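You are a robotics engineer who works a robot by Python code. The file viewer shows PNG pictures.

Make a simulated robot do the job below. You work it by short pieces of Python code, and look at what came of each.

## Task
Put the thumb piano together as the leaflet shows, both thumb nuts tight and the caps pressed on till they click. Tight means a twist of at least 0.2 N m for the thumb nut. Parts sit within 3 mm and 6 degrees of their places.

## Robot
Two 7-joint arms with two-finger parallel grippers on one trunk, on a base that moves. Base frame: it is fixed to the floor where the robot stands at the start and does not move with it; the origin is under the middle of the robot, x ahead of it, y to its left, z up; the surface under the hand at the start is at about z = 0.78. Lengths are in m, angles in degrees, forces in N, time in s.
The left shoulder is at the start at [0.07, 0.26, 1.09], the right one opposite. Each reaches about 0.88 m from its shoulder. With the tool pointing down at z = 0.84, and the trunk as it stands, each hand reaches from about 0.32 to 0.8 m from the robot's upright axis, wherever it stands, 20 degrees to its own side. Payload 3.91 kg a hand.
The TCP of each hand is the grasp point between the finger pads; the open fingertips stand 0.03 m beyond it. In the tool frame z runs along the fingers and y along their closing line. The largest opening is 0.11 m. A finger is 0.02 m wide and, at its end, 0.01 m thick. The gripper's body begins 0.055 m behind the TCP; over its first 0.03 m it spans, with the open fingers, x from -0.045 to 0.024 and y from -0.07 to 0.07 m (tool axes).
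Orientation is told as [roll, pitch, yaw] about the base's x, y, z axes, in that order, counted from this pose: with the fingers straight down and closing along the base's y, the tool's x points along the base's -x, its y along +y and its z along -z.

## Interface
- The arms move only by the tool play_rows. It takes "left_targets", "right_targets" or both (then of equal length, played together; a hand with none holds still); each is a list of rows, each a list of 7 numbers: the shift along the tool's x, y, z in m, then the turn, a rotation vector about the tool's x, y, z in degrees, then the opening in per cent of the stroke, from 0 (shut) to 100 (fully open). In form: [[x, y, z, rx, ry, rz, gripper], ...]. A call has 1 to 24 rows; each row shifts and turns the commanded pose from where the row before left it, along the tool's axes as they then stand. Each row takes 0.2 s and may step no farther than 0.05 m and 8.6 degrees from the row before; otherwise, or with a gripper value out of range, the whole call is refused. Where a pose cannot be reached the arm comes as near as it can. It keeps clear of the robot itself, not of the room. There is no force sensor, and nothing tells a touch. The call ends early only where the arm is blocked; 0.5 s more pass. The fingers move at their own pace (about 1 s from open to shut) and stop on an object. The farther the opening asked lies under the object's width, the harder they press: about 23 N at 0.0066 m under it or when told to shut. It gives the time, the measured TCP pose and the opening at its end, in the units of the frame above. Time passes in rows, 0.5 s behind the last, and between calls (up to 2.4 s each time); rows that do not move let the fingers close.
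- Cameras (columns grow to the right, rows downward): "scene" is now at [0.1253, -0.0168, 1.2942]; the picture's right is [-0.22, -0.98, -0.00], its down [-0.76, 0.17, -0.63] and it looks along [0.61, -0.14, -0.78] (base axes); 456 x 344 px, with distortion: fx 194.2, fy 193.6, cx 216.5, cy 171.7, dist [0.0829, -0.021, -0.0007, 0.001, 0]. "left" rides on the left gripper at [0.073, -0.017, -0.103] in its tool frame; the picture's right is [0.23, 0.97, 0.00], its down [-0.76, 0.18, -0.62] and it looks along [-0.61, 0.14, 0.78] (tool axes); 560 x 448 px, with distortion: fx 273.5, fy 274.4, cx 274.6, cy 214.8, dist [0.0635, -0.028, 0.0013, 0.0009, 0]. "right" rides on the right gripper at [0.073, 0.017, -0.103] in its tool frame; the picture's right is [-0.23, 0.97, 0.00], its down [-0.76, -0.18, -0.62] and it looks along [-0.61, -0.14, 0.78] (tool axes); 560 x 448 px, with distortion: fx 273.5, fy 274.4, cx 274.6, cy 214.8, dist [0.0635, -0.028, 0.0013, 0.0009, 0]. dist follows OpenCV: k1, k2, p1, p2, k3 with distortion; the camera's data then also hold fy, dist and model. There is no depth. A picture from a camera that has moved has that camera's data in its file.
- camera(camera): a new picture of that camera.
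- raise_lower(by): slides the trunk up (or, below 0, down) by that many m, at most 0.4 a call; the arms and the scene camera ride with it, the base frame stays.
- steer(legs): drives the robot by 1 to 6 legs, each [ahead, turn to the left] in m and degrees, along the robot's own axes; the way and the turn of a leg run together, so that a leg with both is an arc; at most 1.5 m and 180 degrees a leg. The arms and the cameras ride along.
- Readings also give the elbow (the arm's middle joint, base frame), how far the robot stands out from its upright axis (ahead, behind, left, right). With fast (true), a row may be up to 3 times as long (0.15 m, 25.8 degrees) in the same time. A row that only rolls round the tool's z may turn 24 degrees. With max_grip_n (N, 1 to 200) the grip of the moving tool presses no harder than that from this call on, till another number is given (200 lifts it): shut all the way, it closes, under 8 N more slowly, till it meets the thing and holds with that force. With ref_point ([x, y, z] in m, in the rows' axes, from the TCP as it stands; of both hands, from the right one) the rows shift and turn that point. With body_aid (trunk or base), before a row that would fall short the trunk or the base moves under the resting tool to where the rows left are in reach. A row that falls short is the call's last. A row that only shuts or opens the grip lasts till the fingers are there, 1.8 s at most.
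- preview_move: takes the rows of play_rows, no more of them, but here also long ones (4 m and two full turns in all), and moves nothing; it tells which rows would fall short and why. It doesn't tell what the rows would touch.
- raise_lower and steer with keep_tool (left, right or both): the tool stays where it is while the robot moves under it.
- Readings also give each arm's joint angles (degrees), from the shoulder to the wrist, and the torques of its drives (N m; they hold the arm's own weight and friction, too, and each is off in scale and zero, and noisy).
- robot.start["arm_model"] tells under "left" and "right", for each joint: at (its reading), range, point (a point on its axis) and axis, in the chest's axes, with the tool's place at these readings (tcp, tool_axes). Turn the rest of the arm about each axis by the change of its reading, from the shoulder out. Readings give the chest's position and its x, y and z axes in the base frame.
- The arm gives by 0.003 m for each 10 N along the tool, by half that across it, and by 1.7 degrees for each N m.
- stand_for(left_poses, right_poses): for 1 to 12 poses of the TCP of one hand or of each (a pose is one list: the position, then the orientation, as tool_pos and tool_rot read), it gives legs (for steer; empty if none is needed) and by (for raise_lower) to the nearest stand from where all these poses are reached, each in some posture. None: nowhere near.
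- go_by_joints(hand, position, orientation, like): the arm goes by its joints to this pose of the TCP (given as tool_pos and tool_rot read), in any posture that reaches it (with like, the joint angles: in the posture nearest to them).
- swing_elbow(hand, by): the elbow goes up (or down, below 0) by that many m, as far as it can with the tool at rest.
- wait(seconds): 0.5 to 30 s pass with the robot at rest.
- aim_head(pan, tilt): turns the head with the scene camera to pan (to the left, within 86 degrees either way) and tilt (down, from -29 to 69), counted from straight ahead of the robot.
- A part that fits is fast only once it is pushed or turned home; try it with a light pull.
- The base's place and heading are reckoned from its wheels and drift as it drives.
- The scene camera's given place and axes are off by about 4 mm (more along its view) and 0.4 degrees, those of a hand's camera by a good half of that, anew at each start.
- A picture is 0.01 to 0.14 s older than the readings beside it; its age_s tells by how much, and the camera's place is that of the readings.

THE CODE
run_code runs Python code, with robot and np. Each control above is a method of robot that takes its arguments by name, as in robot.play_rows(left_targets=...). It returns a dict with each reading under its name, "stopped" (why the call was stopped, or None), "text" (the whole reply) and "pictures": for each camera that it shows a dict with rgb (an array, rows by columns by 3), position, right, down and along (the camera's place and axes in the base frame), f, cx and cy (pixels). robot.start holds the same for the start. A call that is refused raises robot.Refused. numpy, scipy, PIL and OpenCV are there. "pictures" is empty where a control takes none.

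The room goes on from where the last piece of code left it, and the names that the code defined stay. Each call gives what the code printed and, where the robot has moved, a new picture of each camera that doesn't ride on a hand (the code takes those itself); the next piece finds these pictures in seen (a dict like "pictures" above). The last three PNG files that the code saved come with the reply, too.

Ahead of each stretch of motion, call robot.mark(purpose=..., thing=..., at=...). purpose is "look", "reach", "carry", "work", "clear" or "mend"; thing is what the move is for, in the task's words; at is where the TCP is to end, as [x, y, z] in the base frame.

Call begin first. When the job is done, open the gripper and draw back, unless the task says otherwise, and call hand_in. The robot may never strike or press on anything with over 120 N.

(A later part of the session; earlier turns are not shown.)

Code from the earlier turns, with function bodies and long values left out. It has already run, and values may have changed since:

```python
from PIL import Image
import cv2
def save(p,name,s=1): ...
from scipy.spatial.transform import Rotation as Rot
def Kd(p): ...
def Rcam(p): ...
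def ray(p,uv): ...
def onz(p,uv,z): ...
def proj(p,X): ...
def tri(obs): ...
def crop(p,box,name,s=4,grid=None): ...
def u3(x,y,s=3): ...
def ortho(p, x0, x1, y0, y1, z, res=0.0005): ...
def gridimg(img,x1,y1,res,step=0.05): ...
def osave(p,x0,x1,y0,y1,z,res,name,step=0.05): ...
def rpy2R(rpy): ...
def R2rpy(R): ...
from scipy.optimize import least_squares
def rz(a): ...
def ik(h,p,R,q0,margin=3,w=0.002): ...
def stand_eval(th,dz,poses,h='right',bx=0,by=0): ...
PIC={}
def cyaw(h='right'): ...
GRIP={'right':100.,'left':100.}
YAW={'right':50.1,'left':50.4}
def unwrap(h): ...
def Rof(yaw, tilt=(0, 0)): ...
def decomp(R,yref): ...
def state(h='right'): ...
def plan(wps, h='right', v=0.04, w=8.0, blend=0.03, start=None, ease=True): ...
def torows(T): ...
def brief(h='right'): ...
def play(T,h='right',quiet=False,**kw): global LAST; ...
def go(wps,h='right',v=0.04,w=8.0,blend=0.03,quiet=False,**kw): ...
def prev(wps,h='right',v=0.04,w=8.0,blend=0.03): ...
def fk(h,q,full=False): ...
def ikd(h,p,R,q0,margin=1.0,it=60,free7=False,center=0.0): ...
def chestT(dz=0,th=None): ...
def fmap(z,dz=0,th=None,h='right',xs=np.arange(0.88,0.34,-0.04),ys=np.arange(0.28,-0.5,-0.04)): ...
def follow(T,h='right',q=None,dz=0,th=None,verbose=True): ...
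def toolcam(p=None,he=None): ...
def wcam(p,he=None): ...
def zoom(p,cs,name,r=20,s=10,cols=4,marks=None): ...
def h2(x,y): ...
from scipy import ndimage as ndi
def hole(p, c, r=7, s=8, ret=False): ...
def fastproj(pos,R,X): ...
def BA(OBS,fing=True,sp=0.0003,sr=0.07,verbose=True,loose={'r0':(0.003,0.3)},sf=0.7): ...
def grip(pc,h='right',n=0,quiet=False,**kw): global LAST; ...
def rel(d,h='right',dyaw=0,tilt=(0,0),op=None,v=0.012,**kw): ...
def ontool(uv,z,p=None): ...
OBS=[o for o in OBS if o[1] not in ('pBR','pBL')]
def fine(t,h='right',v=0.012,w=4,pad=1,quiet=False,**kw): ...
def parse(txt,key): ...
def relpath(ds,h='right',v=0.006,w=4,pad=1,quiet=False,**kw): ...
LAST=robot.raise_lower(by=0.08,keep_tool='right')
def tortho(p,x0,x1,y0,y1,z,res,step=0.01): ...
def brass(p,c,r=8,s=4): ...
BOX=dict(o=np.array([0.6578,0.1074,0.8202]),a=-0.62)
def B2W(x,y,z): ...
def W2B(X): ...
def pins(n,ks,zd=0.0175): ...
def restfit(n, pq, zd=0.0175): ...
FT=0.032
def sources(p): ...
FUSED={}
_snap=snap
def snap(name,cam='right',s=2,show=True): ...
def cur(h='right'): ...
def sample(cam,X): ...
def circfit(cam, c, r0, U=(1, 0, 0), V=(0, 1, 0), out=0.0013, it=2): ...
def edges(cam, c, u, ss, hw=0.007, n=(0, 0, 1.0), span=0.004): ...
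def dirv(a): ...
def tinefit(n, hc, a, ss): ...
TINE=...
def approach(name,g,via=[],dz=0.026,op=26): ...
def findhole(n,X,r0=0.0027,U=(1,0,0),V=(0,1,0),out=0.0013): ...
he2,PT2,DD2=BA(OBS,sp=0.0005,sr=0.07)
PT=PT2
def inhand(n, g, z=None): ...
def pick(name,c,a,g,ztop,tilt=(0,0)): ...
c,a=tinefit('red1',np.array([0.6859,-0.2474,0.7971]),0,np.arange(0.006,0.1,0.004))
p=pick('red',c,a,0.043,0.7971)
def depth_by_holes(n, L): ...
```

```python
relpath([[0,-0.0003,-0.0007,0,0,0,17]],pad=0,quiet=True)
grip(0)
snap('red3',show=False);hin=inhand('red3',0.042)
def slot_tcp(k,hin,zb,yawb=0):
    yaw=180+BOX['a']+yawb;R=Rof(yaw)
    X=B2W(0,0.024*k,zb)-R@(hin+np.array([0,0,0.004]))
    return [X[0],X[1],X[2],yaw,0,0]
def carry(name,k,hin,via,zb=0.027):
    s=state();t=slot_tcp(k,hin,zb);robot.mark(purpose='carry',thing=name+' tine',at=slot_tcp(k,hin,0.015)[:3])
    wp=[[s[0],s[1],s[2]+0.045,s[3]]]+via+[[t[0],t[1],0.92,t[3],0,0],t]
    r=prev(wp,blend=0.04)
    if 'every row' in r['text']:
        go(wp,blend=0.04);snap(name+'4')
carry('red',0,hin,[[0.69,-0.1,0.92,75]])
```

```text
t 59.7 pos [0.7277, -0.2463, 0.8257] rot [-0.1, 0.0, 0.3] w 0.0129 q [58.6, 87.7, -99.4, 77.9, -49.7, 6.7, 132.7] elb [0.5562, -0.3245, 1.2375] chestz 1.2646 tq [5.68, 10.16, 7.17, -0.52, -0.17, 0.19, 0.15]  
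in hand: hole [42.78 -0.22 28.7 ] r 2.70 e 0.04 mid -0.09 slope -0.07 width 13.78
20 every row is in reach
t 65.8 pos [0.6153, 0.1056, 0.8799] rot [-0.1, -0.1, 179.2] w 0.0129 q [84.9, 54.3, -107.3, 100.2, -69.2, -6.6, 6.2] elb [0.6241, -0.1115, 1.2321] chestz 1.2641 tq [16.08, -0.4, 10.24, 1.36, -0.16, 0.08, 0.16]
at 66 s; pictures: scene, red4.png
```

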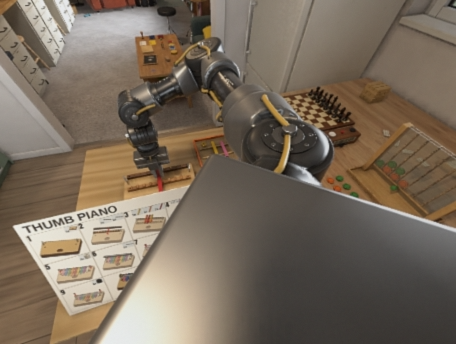

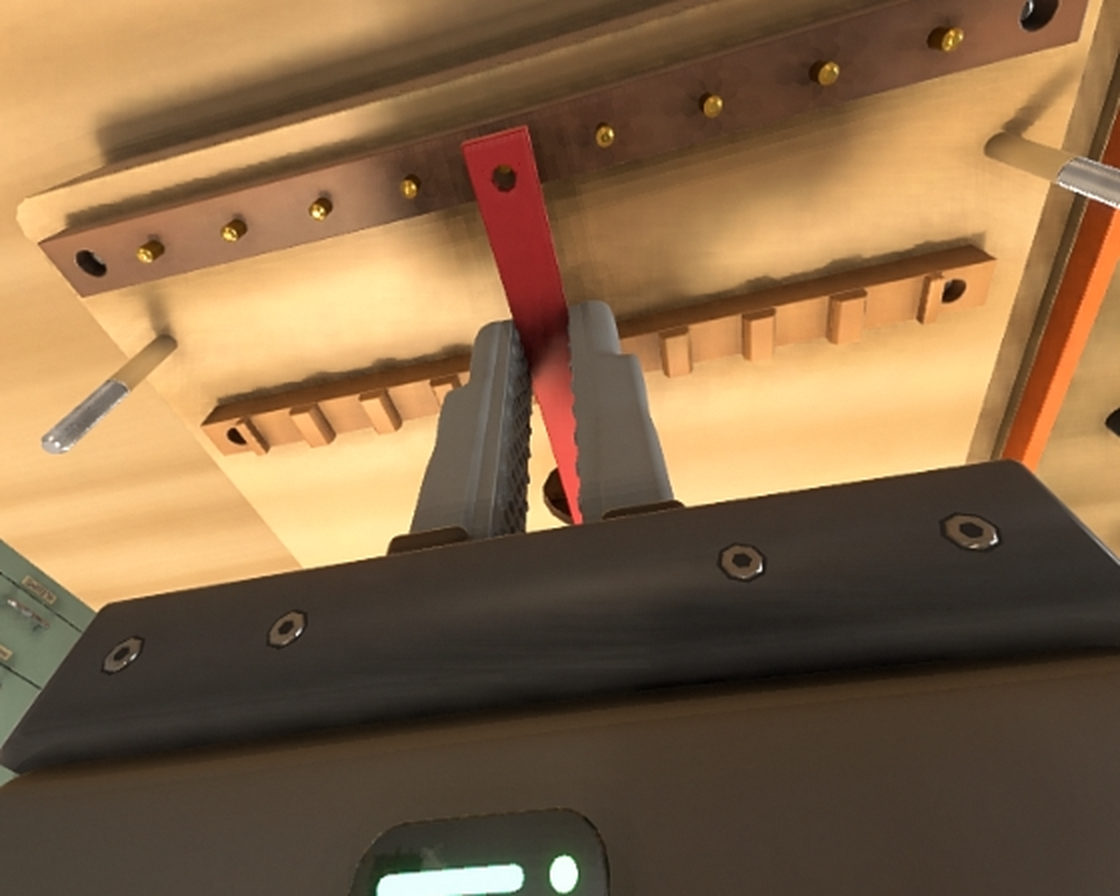

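```python
def bortho(n,x0,x1,y0,y1,z,res,dx=None,step=0.012):
    # box frame view, +x up, +y left; dx = pose correction
    w=dict(wcam(n))
    if dx is not None: w=corrcam(n,dx)
    xs=np.arange(x1,x0,-res);ys=np.arange(y1,y0,-res);X,Y=np.meshgrid(xs,ys,indexing='ij')
    W=BOX['o']+np.c_[X.ravel(),Y.ravel(),np.full(X.size,z)]@rz(BOX['a']).T
    uv=proj(w,W).astype(np.float32);img=cv2.remap(w['rgb'],uv[:,0].reshape(X.shape),uv[:,1].reshape(X.shape),cv2.INTER_CUBIC)
    for x in np.arange(np.ceil(x0/0.01-1e-6)*0.01,x1,0.01):
        v=int(round((x1-x)/res));cv2.line(img,(0,v),(12,v),(0,255,255),1);cv2.putText(img,'%.0f'%(x*1000),(14,v+4),0,0.4,(0,255,255),1)
    for y in np.arange(np.ceil(y0/step-1e-6)*step,y1,step):
        u=int(round((y1-y)/res));cv2.line(img,(u,0),(u,12),(0,255,255),1);cv2.putText(img,'%.0f'%(y*1000),(u-8,24),0,0.4,(0,255,255),1)
    return img
def corrcam(n,x):
    w=dict(wcam(n));tp=PIC[n]['tp'];Rz_=rz(x[3]);w['position']=tp+x[:3]/1000+Rz_@(w['position']-tp)
    for k in ['right','down','along']: w[k]=Rz_@w[k]
    return w
def truepose(n,x): return PIC[n]['tp']+x[:3]/1000,rz(x[3])@rpy2R(PIC[n]['tr'])
n='red4';hin=inhand(n,0.042)
pq=pins(n,[-4,-3,-2,-1,1,2,3,4]);x,e=restfit(n,pq);print(x,e)
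tp,R=truepose(n,x);print('hole in box',(W2B(tp+R@(hin+[0,0,0.004]))*1000).round(2),'at bridge',(W2B(tp+R@(hin+[-0.063,0,0.004]))*1000).round(2))
zoom(n,list(pq.values()),'b.png',r=10,s=8,cols=8)
Image.fromarray(bortho(n,-0.08,0.02,-0.135,0.135,0.012,0.0002,x)).save('a.png')
```

```text
in hand: hole [42.71 -0.23 28.7 ] r 2.67 e 0.06 mid -0.01 slope -0.54 width 14.10
[-0.0021  0.4344 -0.929  -0.2658] 0.17505472454267432
hole in box [ 0.1  -0.83 26.85] at bridge [-62.9   -0.36  26.98]
at 66 s; pictures: b.png, a.png
```

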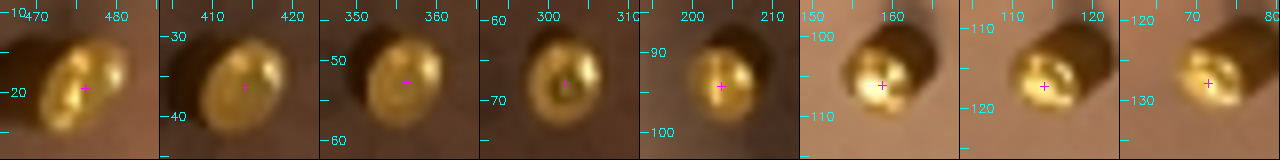

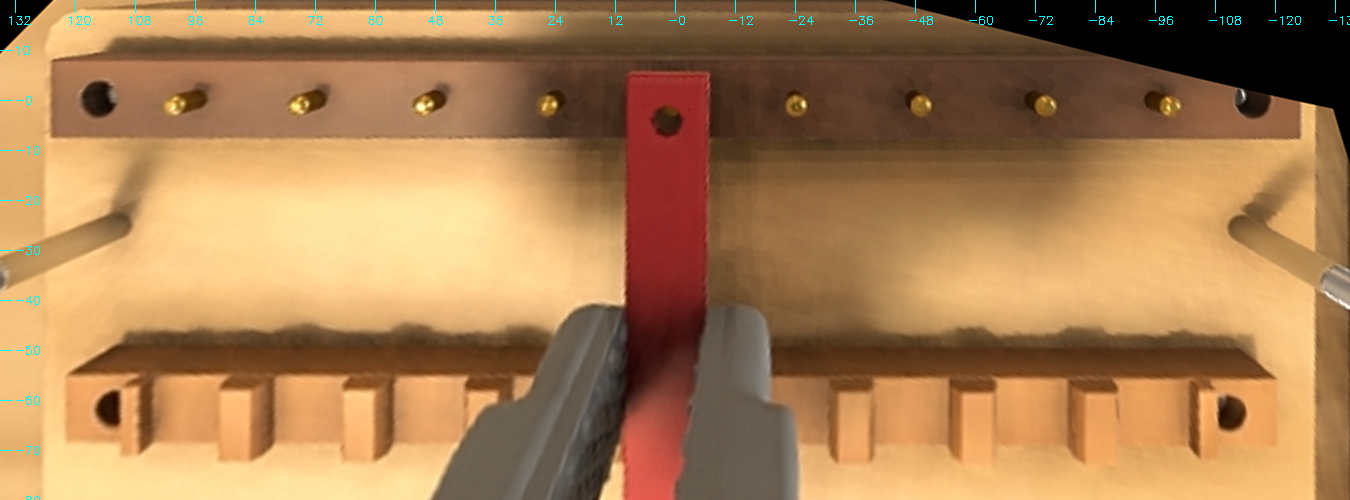

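```python
SLOT=0.00065
def align(n,k,hin,free,zb,verbose=True):
    pq=pins(n,free);x,e=restfit(n,pq);tp,R=truepose(n,x)
    h=W2B(tp+R@(hin+[0,0,0.004]));b=W2B(tp+R@(hin+[-0.063,0,0.004]))
    dyaw=-np.degrees(((SLOT+0.0001)-(b[1]-h[1]))/0.063)
    Rn=rz(dyaw)@R;tn=B2W(0,0.024*k-0.0001,zb)-Rn@(hin+[0,0,0.004]);d=tn-tp
    if verbose: print('fit',x.round(2),'rms %.2f'%e,'hole',((h-[0,0.024*k,0])*1000).round(2),'bridge',((b-[0,0.024*k,0])*1000).round(2),'tip z %.1f'%(W2B(tp+R@[0,0,FT])[2]*1000),'move',(d*1000).round(2),'dyaw %.2f'%dyaw)
    return d,dyaw
d,dy=align('red4',0,hin,[-4,-3,-2,-1,1,2,3,4],0.0205)
relpath([[d[0],d[1],d[2],dy]],v=0.004)
snap('red5');hin=inhand('red5',0.042)
d,dy=align('red5',0,hin,[-3,-2,-1,1,2,3,4],0.0125)
zoom('red5',[proj(toolcam(),hin)],'a.png',r=25,s=12)
```

```text
fit [-0.    0.43 -0.93 -0.27] rms 0.18 hole [ 0.1  -0.83 26.85] bridge [-62.9   -0.36  26.98] tip z 27.6 move [-0.09  0.92 -6.35] dyaw -0.25
t 66.6 pos [0.615, 0.1064, 0.8747] rot [0.0, -0.1, 179.1] w 0.0129 q [84.1, 54.0, -107.4, 99.6, -68.6, -7.0, 5.9] elb [0.6246, -0.1076, 1.2292] chestz 1.2641 tq [15.41, -0.8, 10.06, 0.79, -0.18, 0.25, 0.1]  
   err [-0.2 -1.2  0.3] [ 0.14 -0.08 -0.01]
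in hand: hole [42.72 -0.21 28.7 ] r 2.65 e 0.06 mid 0.04 slope -0.78 width 14.18
fit [-0.19  0.41 -1.11 -0.3 ] rms 0.19 hole [-0.22 -0.75 20.53] bridge [-63.21  -0.17  20.62] tip z 21.3 move [ 0.22  0.76 -8.03] dyaw -0.15
at 67 s; pictures: scene, red5.png, a.png
```

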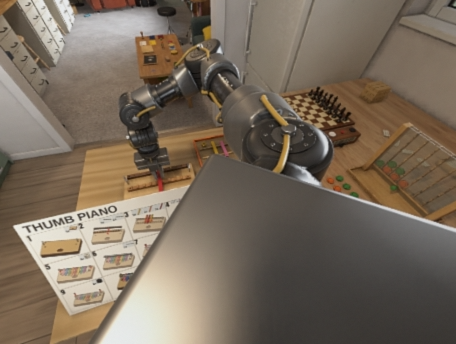

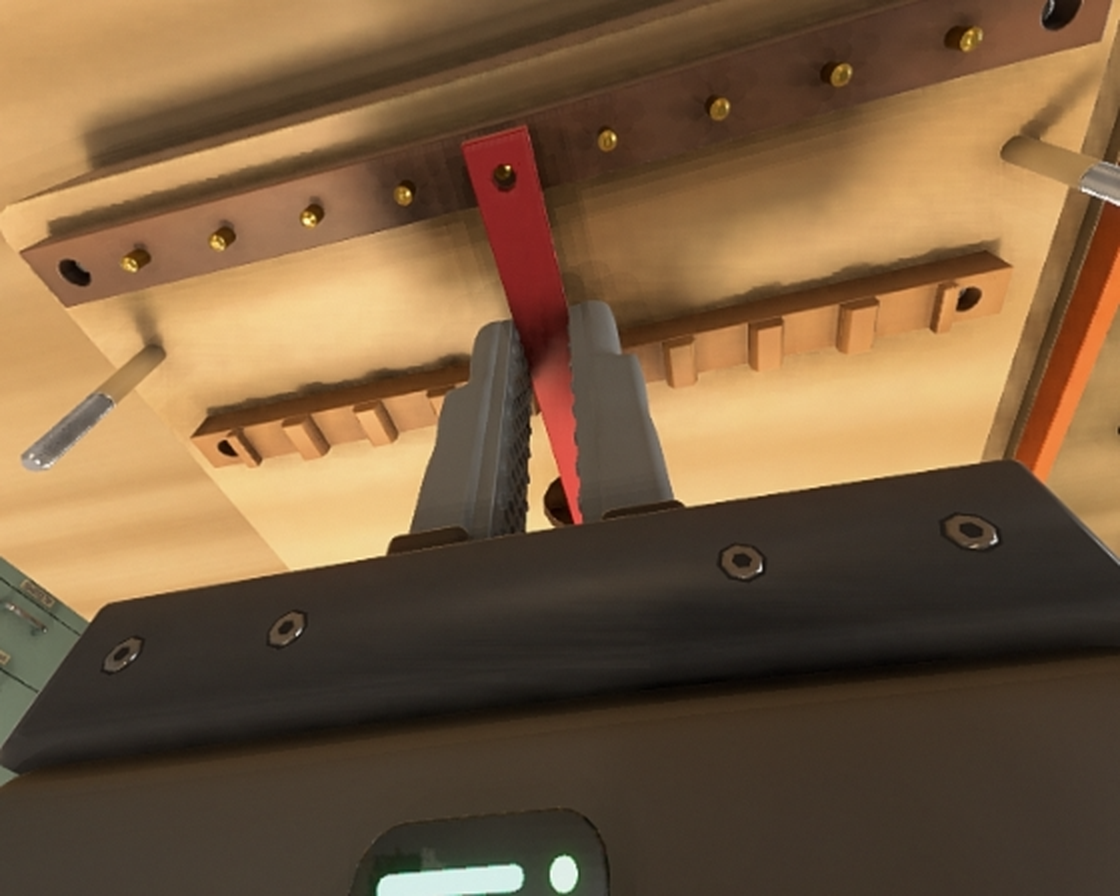

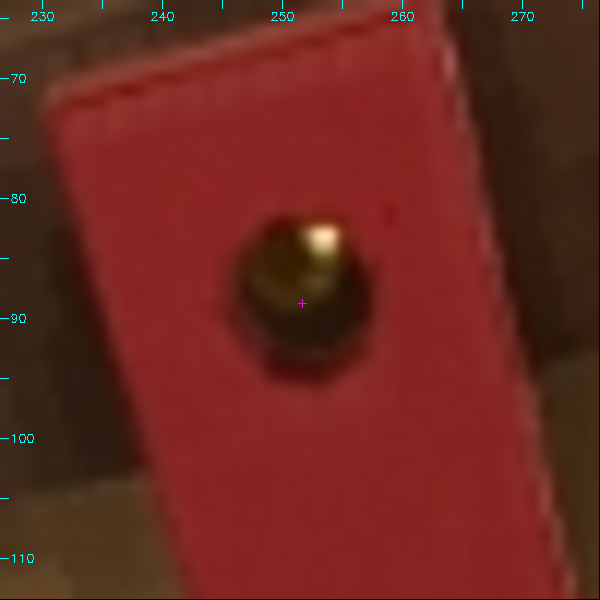

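```python
relpath([[d[0],d[1],-0.001,dy],[d[0],d[1],d[2],dy]],v=0.003)
snap('red6');h2_=inhand('red6',0.042)
d,dy=align('red6',0,hin,[-3,-2,-1,1,2,3,4],0.0125)
```

```text
t 67.9 pos [0.6134, 0.1079, 0.8655] rot [0.0, -0.1, 179.2] w 0.0129 q [84.2, 53.4, -109.5, 99.0, -66.6, -7.0, 5.8] elb [0.6221, -0.1055, 1.2285] chestz 1.2642 tq [15.91, -0.69, 10.23, 0.68, -0.08, 0.32, 0.07]  
   err [-1.9  0.3 -1.1] [ 0.2  -0.02  0.02]
in hand: hole [42.68 -0.42 28.7 ] r 2.72 e 0.10 mid 0.28 slope -0.16 width 14.13
fit [ 0.65 -0.4  -0.6  -0.21] rms 0.17 hole [-0.43 -0.34 12.47] bridge [-63.43   0.12  12.55] tip z 13.2 move [0.44 0.43 0.03] dyaw -0.26
at 68 s; pictures: scene, red6.png
```

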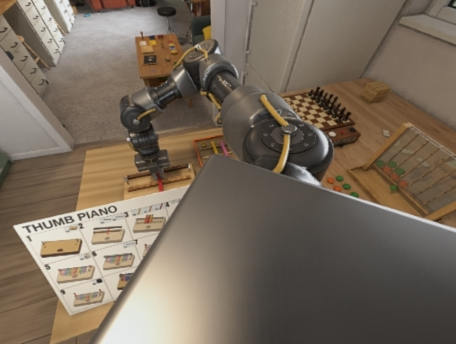

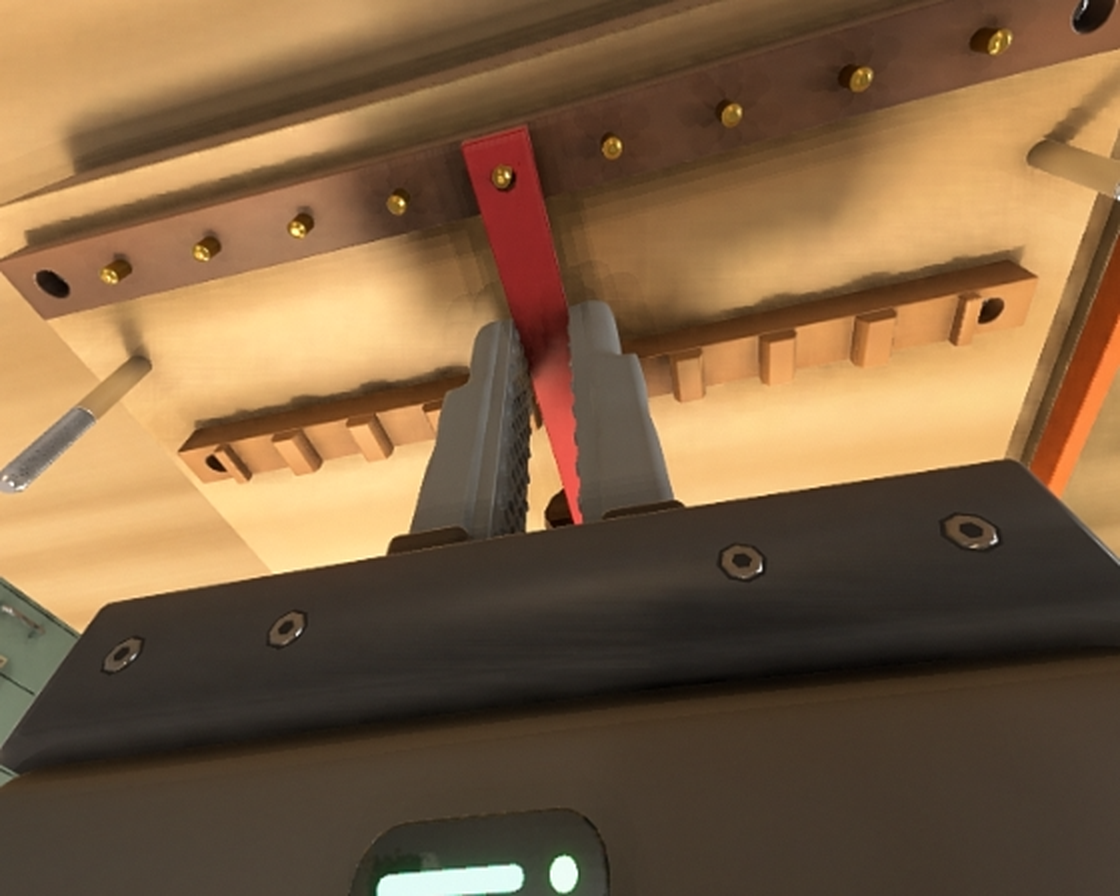

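```python
def release(name,op=18):
    s=state();robot.mark(purpose='clear',thing=name+' tine',at=[s[0],s[1],0.90])
    grip(op,quiet=True)
    go([[s[0],s[1],0.898,s[3],0,0]],v=0.025,quiet=True)
    snap(name+'7')
release('red')
TINE['orange']=([0.6865,-0.4215,0.7968],0,1)
for k,f in dict(green='greenH',purple='purpH',pink='pinkH',yellow='yelH').items(): TINE[k]=(list(PT[f][:2])+[0.7968],0,TINE[k][2])
print(onz(wcam('r0'),h2(534,371),0.7968)+DD2['r0'][:3]/1000)
res=approach('orange',0.043,[[0.63,0.07,0.925,165],[0.69,-0.14,0.91,95]])
```

```text
[ 0.6857 -0.4172  0.7974]
24 every row is in reach
t 74.9 pos [0.7301, -0.4216, 0.8499] rot [0.1, -0.3, 0.3] w 0.0279 q [81.3, 95.2, -131.3, 57.7, -44.9, 24.8, 112.7] elb [0.5293, -0.3653, 1.2464] chestz 1.2639 tq [1.72, 1.87, 5.99, -3.85, -0.23, 0.26, 0.16]  
hole [ 0.6865 -0.4177  0.7968] r 2.63 e 0.03 n 33 dir 0.08 off -0.03 width 13.75 n 23
at 75 s; pictures: scene, red7.png, orange1.png
```

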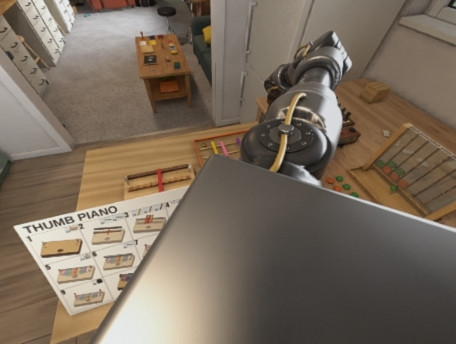

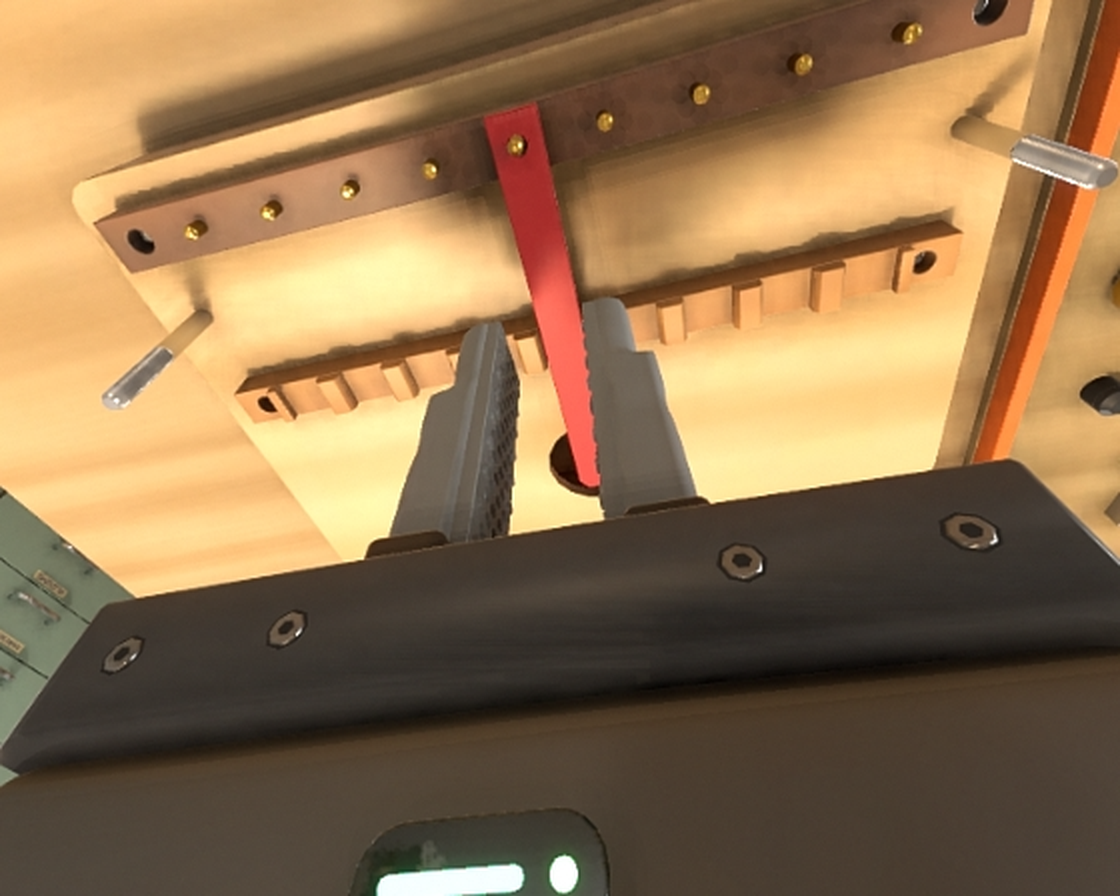

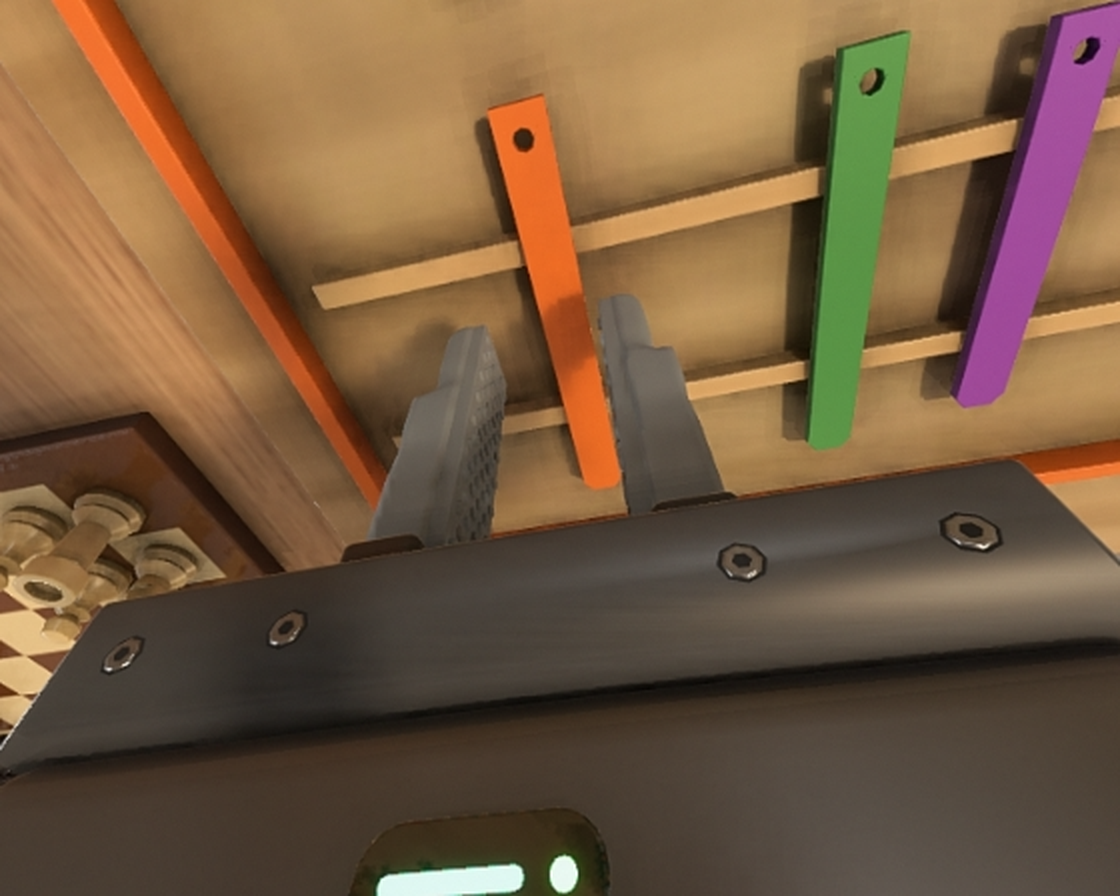

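```python
def grab(name,g,ztop,p):
    dz=(ztop-0.0033+FT)-p['tp'][2];print('dz',round(dz*1000,2))
    if abs(dz)>0.0004: relpath([[0,0,dz,0,0,0,17]],pad=0,quiet=True)
    grip(0,quiet=True);print('w',LAST['right_gripper_width'])
    snap(name+'3',show=False);return inhand(name+'3',g)
c,a=res
p=pick('orange',c,a,0.0425,0.7968)
hin=grab('orange',0.0425,0.7968,p)
if 0.011<LAST['right_gripper_width']<0.015: carry('orange',1,hin,[[0.69,-0.12,0.92,95]],zb=0.025)
hin=inhand('orange4',hin[0]);d,dy=align('orange4',1,hin,[-3,-2,-1,2,3,4],0.0162)
```

```text
at grasp [ 0.7291 -0.4182  0.8253] [0.12 0.16 0.29] err [ 0.  -0.5 -0.2] tq [2.39, 3.3, 4.34, -4.54, -0.16, 0.31, 0.16]
dz 0.19
w 0.0132
in hand: hole [43.11 -0.15 28.7 ] r 2.61 e 0.05 mid -0.01 slope 0.08 width 13.93
20 every row is in reach
t 83.0 pos [0.6103, 0.1322, 0.8776] rot [0.0, 0.1, 179.5] w 0.0132 q [85.7, 50.0, -109.3, 97.3, -67.9, -5.6, 7.5] elb [0.6233, -0.0827, 1.2354] chestz 1.2649 tq [16.86, -0.34, 10.67, 0.86, -0.4, 0.21, 0.21]  
in hand: hole [43.03 -0.1  28.7 ] r 2.59 e 0.05 mid 0.13 slope -0.21 width 14.15
fit [ 0.59  0.44 -1.42 -0.16] rms 0.19 hole [-3.51  0.5  23.17] bridge [-66.51   0.59  23.09] tip z 23.8 move [ 3.51 -0.19 -6.97] dyaw -0.60
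at 83 s; pictures: scene, orange4.png
```

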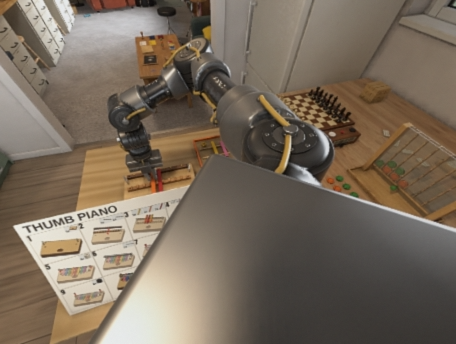

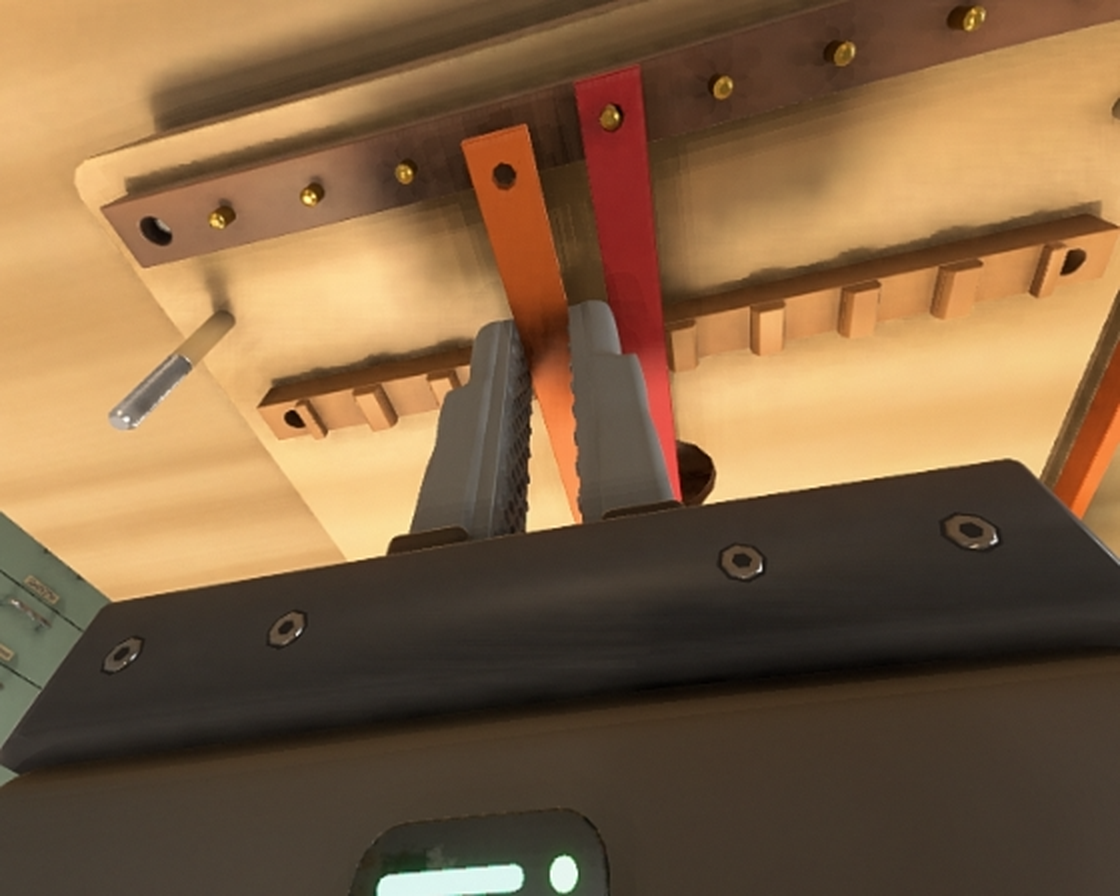

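```python
ZD=0.0182
_pins=pins;_restfit=restfit
def pins(n,ks): 
    w=wcam(n);ks=[k for k in ks if np.all(np.abs(proj(w,B2W(0,0.024*k,ZD))-[280,224])<[270,214])]
    return _pins(n,ks,ZD)
def restfit(n,pq): return _restfit(n,pq,ZD)
def insert(name,k,hin,free,zfin=0.0158):
    n=name+'4'
    for i in range(3):
        d,dy=align(n,k,hin,free,0.0208)
        if np.hypot(d[0],d[1])<0.0011 and abs(dy)<0.8 and (i>0 or abs(d[2])<0.003): break
        relpath([[d[0],d[1],d[2],dy]],v=0.004,quiet=True)
        n=name+'5'+'abc'[i];snap(n,show=False)
    d,dy=align(n,k,hin,free,zfin,False)
    relpath([[d[0],d[1],-0.001,dy],[d[0],d[1],d[2],dy]],v=0.003,quiet=True)
    snap(name+'6');inhand(name+'6',hin[0]);print(LAST['right_joint torques'])
    return align(name+'6',k,hin,free,zfin)
d,dy=insert('orange',1,hin,[-3,-2,-1,2,3,4])
zoom('orange6',[proj(toolcam(),hin),(290,165)],'a.png',r=30,s=10)
```

```text
fit [ 0.59  0.46 -0.73 -0.18] rms 0.20 hole [-3.52  0.49 23.86] bridge [-66.52   0.61  23.78] tip z 24.5 move [ 3.52 -0.2  -3.06] dyaw -0.58
fit [-0.    0.08 -1.06 -0.15] rms 0.19 hole [ 1.39 -0.56 20.17] bridge [-61.61   0.02  20.1 ] tip z 20.8 move [-1.38  0.59  0.63] dyaw -0.15
fit [-0.08 -0.29 -0.8  -0.12] rms 0.34 hole [ 0.39 -0.3  21.1 ] bridge [-62.61   0.24  21.07] tip z 21.8 move [-0.39  0.34 -0.3 ] dyaw -0.19
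in hand: hole [43.07 -0.13 28.7 ] r 2.63 e 0.07 mid 0.13 slope 0.04 width 14.15
[16.7, -0.47, 10.08, 1.14, -0.15, 0.1, 0.07]
fit [ 0.24  0.02 -0.42 -0.09] rms 0.17 hole [ 0.33 -0.2  16.64] bridge [-62.66   0.93  16.65] tip z 17.3 move [-0.34 -0.16 -0.84] dyaw 0.34
at 86 s; pictures: scene, orange6.png, a.png
```

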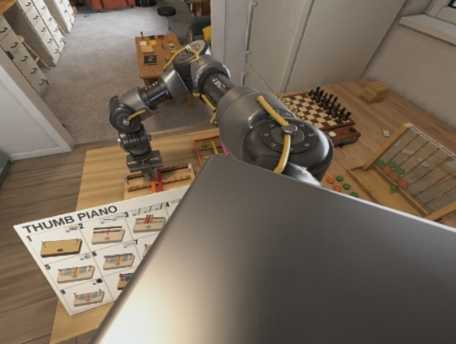

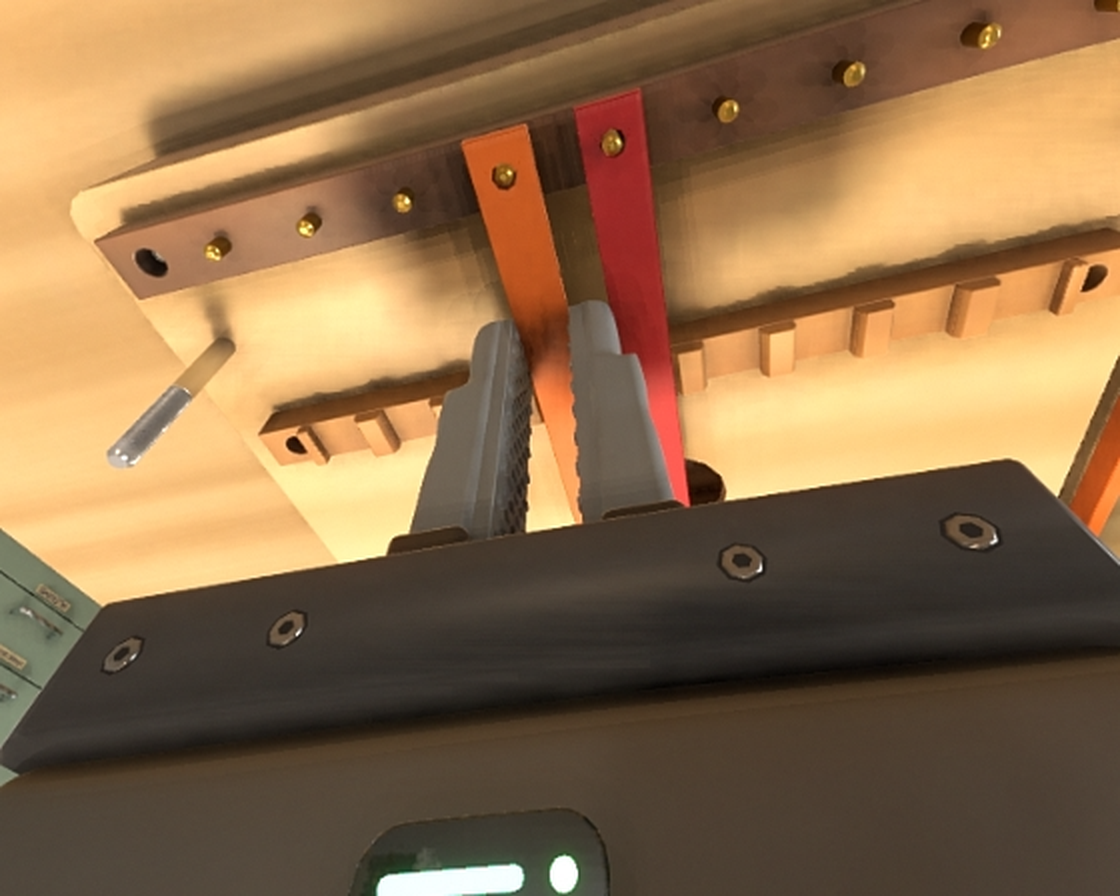

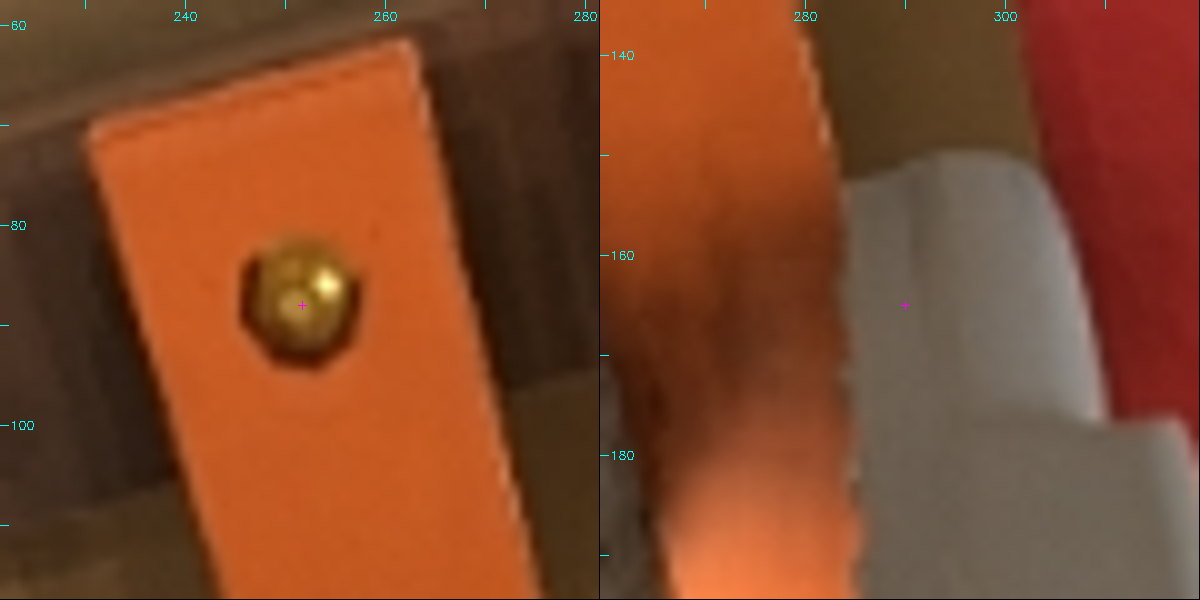

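```python
relpath([[0,0,-0.0012]],pad=1,quiet=True)
release('orange',17)
res=approach('yellow',0.043,[[0.635,0.09,0.925,160],[0.69,-0.04,0.915,80]])
```

```text
24 every row is in reach
t 93.4 pos [0.7308, -0.1618, 0.8524] rot [-0.1, 0.1, -0.1] w 0.028 q [70.4, 82.6, -100.7, 82.3, -59.9, 1.4, 140.7] elb [0.5754, -0.294, 1.2351] chestz 1.2673 tq [7.86, 6.15, 9.02, -0.08, -0.17, 0.18, 0.14]  
hole [ 0.6886 -0.1616  0.7968] r 2.60 e 0.05 n 36 dir 0.04 off -0.00 width 14.00 n 21
at 93 s; pictures: scene, orange7.png, yellow1.png
```

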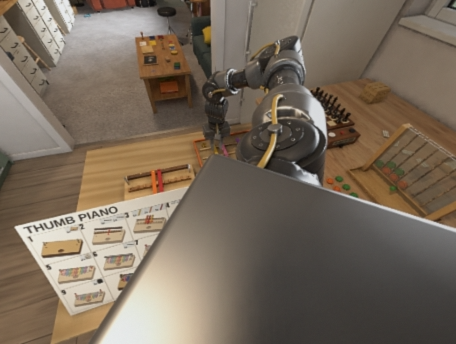

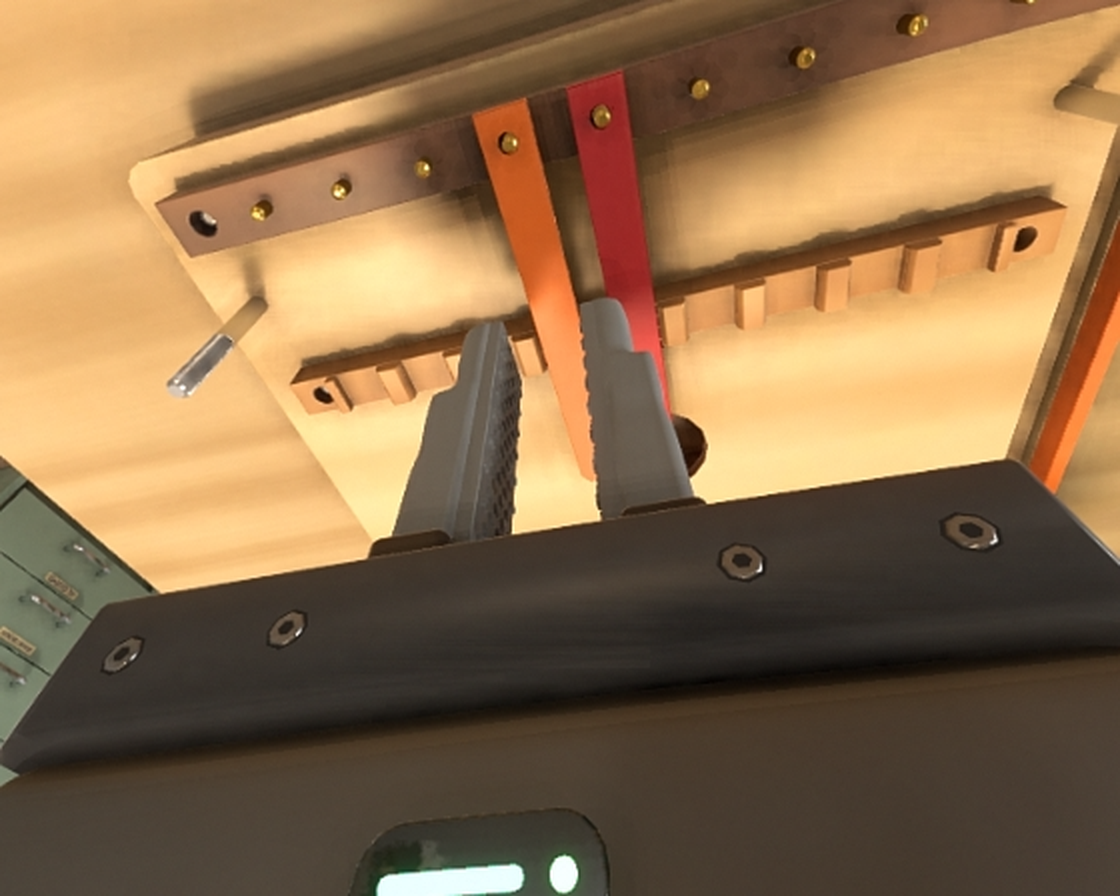

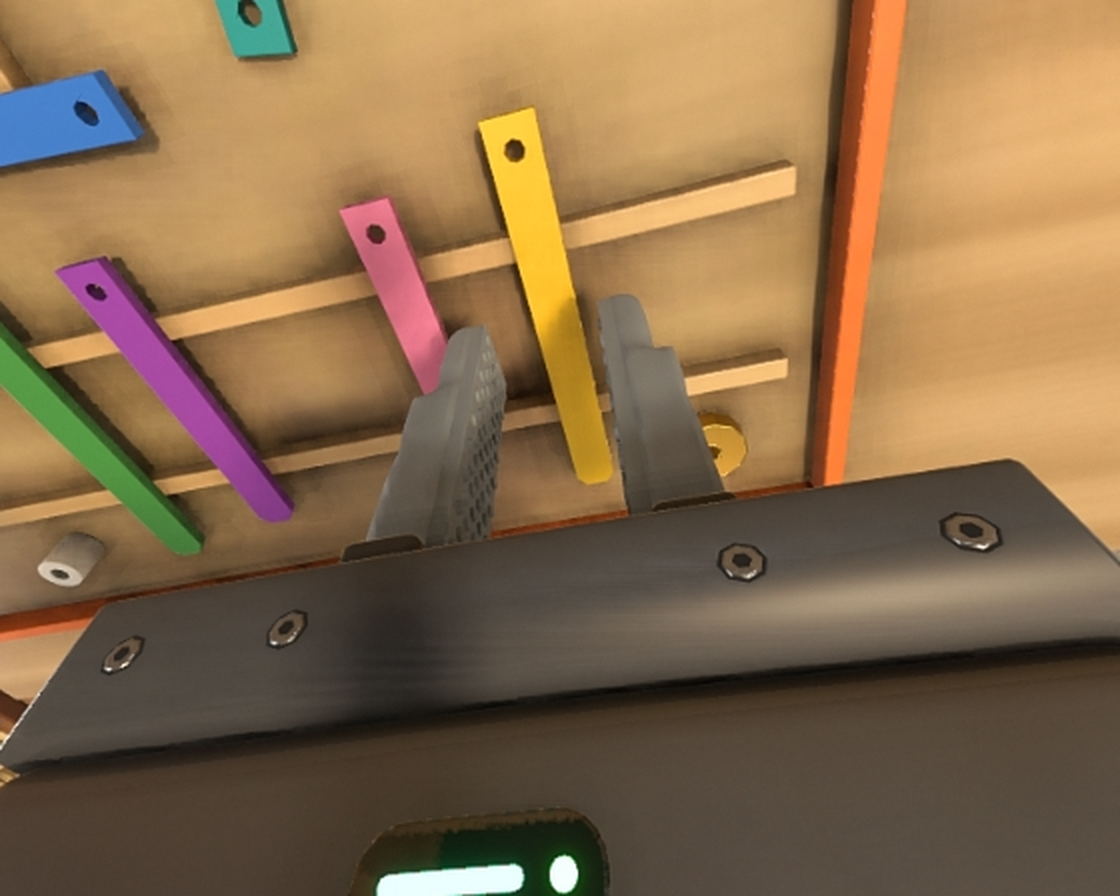

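```python
EST={'p':cur()[0],'R':cur()[1]}
_play=play
def play(T,h='right',quiet=False,**kw):
    ok=_play(T,h,quiet,**kw)
    if h=='right':
        Ra=Rof(T[0][3],T[0][4:6]);Rb=Rof(T[-1][3],T[-1][4:6])
        p=EST['p']+EST['R']@Ra.T@(T[-1][:3]-T[0][:3]);R=EST['R']@Ra.T@Rb
        pm,Rm=cur();g=0.25 if ok else 1.0
        EST['R']=Rot.from_rotvec(g*Rot.from_matrix(Rm@R.T).as_rotvec()).as_matrix()@R;EST['p']=p+(0.4 if ok else 1)*(pm-p)
    return ok
def estate():
    y,t=decomp(EST['R'],YAW['right']);return np.r_[EST['p'],y,t,GRIP['right']]
def go(wps,h='right',v=0.04,w=8.0,blend=0.03,quiet=False,pad=0,**kw):
    st=estate() if h=='right' else None
    T=plan(wps,h,v,w,blend,start=st)
    if pad: T=np.vstack([T]+[T[-1:]]*pad)
    return play(T,h,quiet,**kw)
def carry(name,k,hin,via,zb=0.025):
    s=state();t=slot_tcp(k,hin,zb,-0.4);robot.mark(purpose='carry',thing=name+' tine',at=slot_tcp(k,hin,0.015)[:3])
    wp=[[s[0],s[1],s[2]+0.045,s[3]]]+via+[[t[0],t[1],0.92,t[3],0,0],t]
    r=prev(wp,blend=0.04)
    if 'every row' in r['text']:
        go(wp,blend=0.04,pad=1,quiet=True);snap(name+'4',show=False);return True
def insert(name,k,hin,free,zfin=0.015):
    n=name+'4'
    for i in range(3):
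        d,dy=align(n,k,hin,free,0.0212)
        if np.hypot(d[0],d[1])<0.001 and abs(dy)<0.8: break
        g=0.85 if i==0 else 1
        relpath([[d[0]*g,d[1]*g,min(d[2],0),dy]],v=0.004,quiet=True)
        n=name+'5'+'abc'[i];snap(n,show=False)
    d,dy=align(n,k,hin,free,zfin,False)
    relpath([[d[0],d[1],min(-0.001,d[2]+0.0055),dy],[d[0],d[1],d[2],dy]],v=0.003,quiet=True)
    snap(name+'6');inhand(name+'6',hin[0]);print(LAST['right_joint torques'])
    zoom(name+'6',[proj(toolcam(),hin),(270,165)],'a.png',r=30,s=8)
    return align(name+'6',k,hin,free,zfin)
def dotine(name,res,via,free,ztop=0.7968,g=0.0425):
    k=TINE[name][2];c,a=res
    p=pick(name,c,a,g,ztop)
    hin=grab(name,g,ztop,p)
    if not 0.011<LAST['right_gripper_width']<0.015: print('NO GRIP');return
    if not carry(name,k,hin,via): return
    h4=inhand(name+'4',hin[0])
    if np.linalg.norm(h4-hin)>0.0008: print('MOVED IN HAND');return
    return insert(name,k,h4,free)
d=dotine('yellow',res,[[0.69,-0.05,0.92,70]],[-4,-3,-2,2,3,4])
```

```text
at grasp [ 0.7328 -0.1618  0.8244] [-0.04  0.14 -0.12] err [ 1.7 -0.2 -1.1] tq [8.38, 5.76, 8.4, -0.56, -0.23, 0.36, 0.06]
dz 1.07
w 0.013
in hand: hole [43.63 -0.22 28.7 ] r 2.60 e 0.05 mid 0.0 slope 0.1 width 13.95
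20 every row is in reach
in hand: hole [43.55 -0.15 28.7 ] r 2.58 e 0.03 mid 0.13 slope -0.17 width 14.25
fit [ 0.26  0.08 -0.2  -0.28] rms 0.14 hole [-0.36  1.38 24.58] bridge [-63.35   1.81  24.49] tip z 25.2 move [ 0.34 -1.26 -3.38] dyaw -0.29
fit [ 0.52  0.33 -0.14 -0.12] rms 0.12 hole [-0.3  -0.26 21.29] bridge [-63.29   0.57  21.27] tip z 22.0 move [ 0.3   0.1  -0.09] dyaw 0.07
in hand: hole [43.61 -0.13 28.7 ] r 2.64 e 0.04 mid 0.1 slope 0.08 width 14.25
[14.34, -0.23, 9.71, 1.34, -0.21, 0.08, 0.14]
fit [ 1.19  1.22 -0.44 -0.11] rms 0.09 hole [-0.13 -0.   15.04] bridge [-63.12   0.83  14.97] tip z 15.7 move [ 0.13 -0.16 -0.04] dyaw 0.08
at 105 s; pictures: scene, yellow6.png, a.png
```

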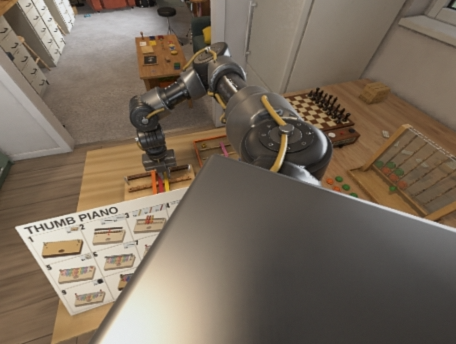

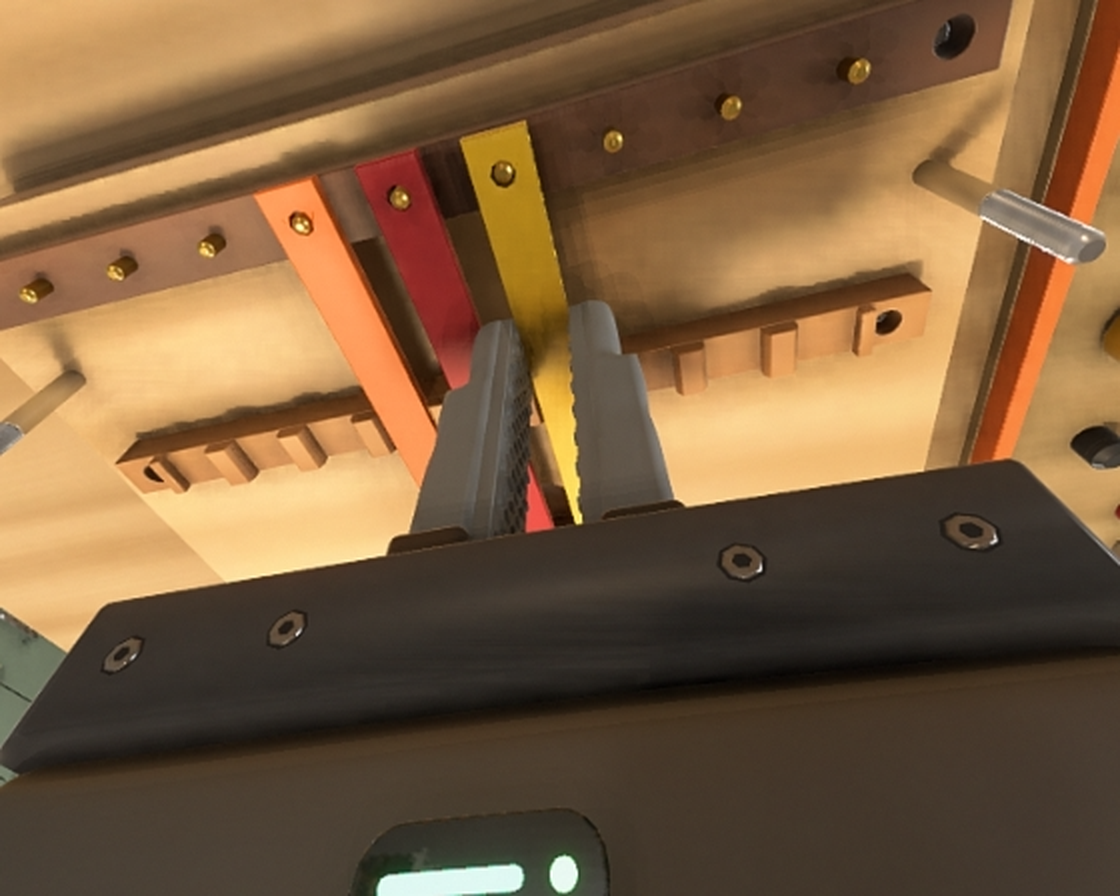

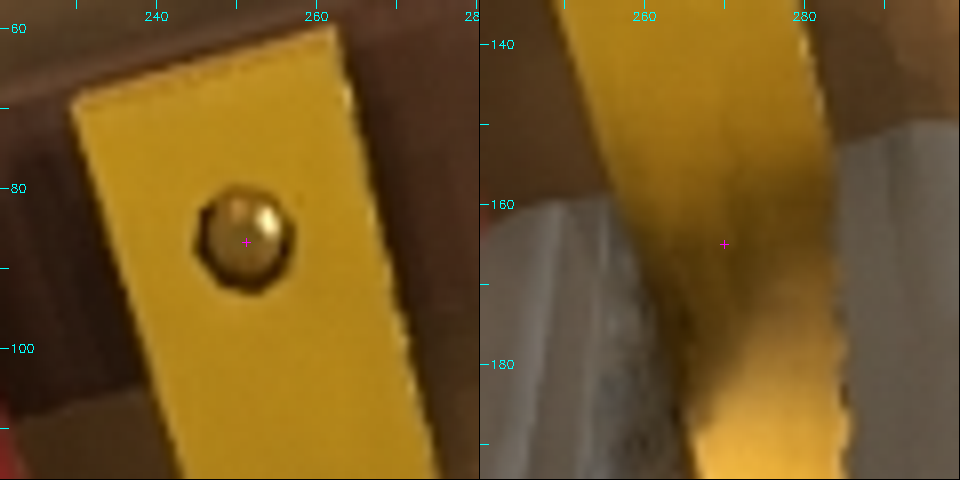

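```python
release('yellow',17)
res=approach('green',0.0425,[[0.635,0.045,0.925,160],[0.69,-0.1,0.915,90]])
```

```text
24 every row is in reach
t 111.8 pos [0.7356, -0.3373, 0.8509] rot [0.1, 0.0, -0.1] w 0.0292 q [68.1, 93.6, -110.6, 69.6, -49.7, 14.9, 121.5] elb [0.5387, -0.3512, 1.2522] chestz 1.265 tq [4.1, 7.6, 7.49, -1.8, -0.36, 0.12, 0.07]  
hole [ 0.6931 -0.3363  0.7968] r 2.61 e 0.04 n 36 dir 0.04 off -0.02 width 13.88 n 24
at 112 s; pictures: scene, yellow7.png, green1.png
```

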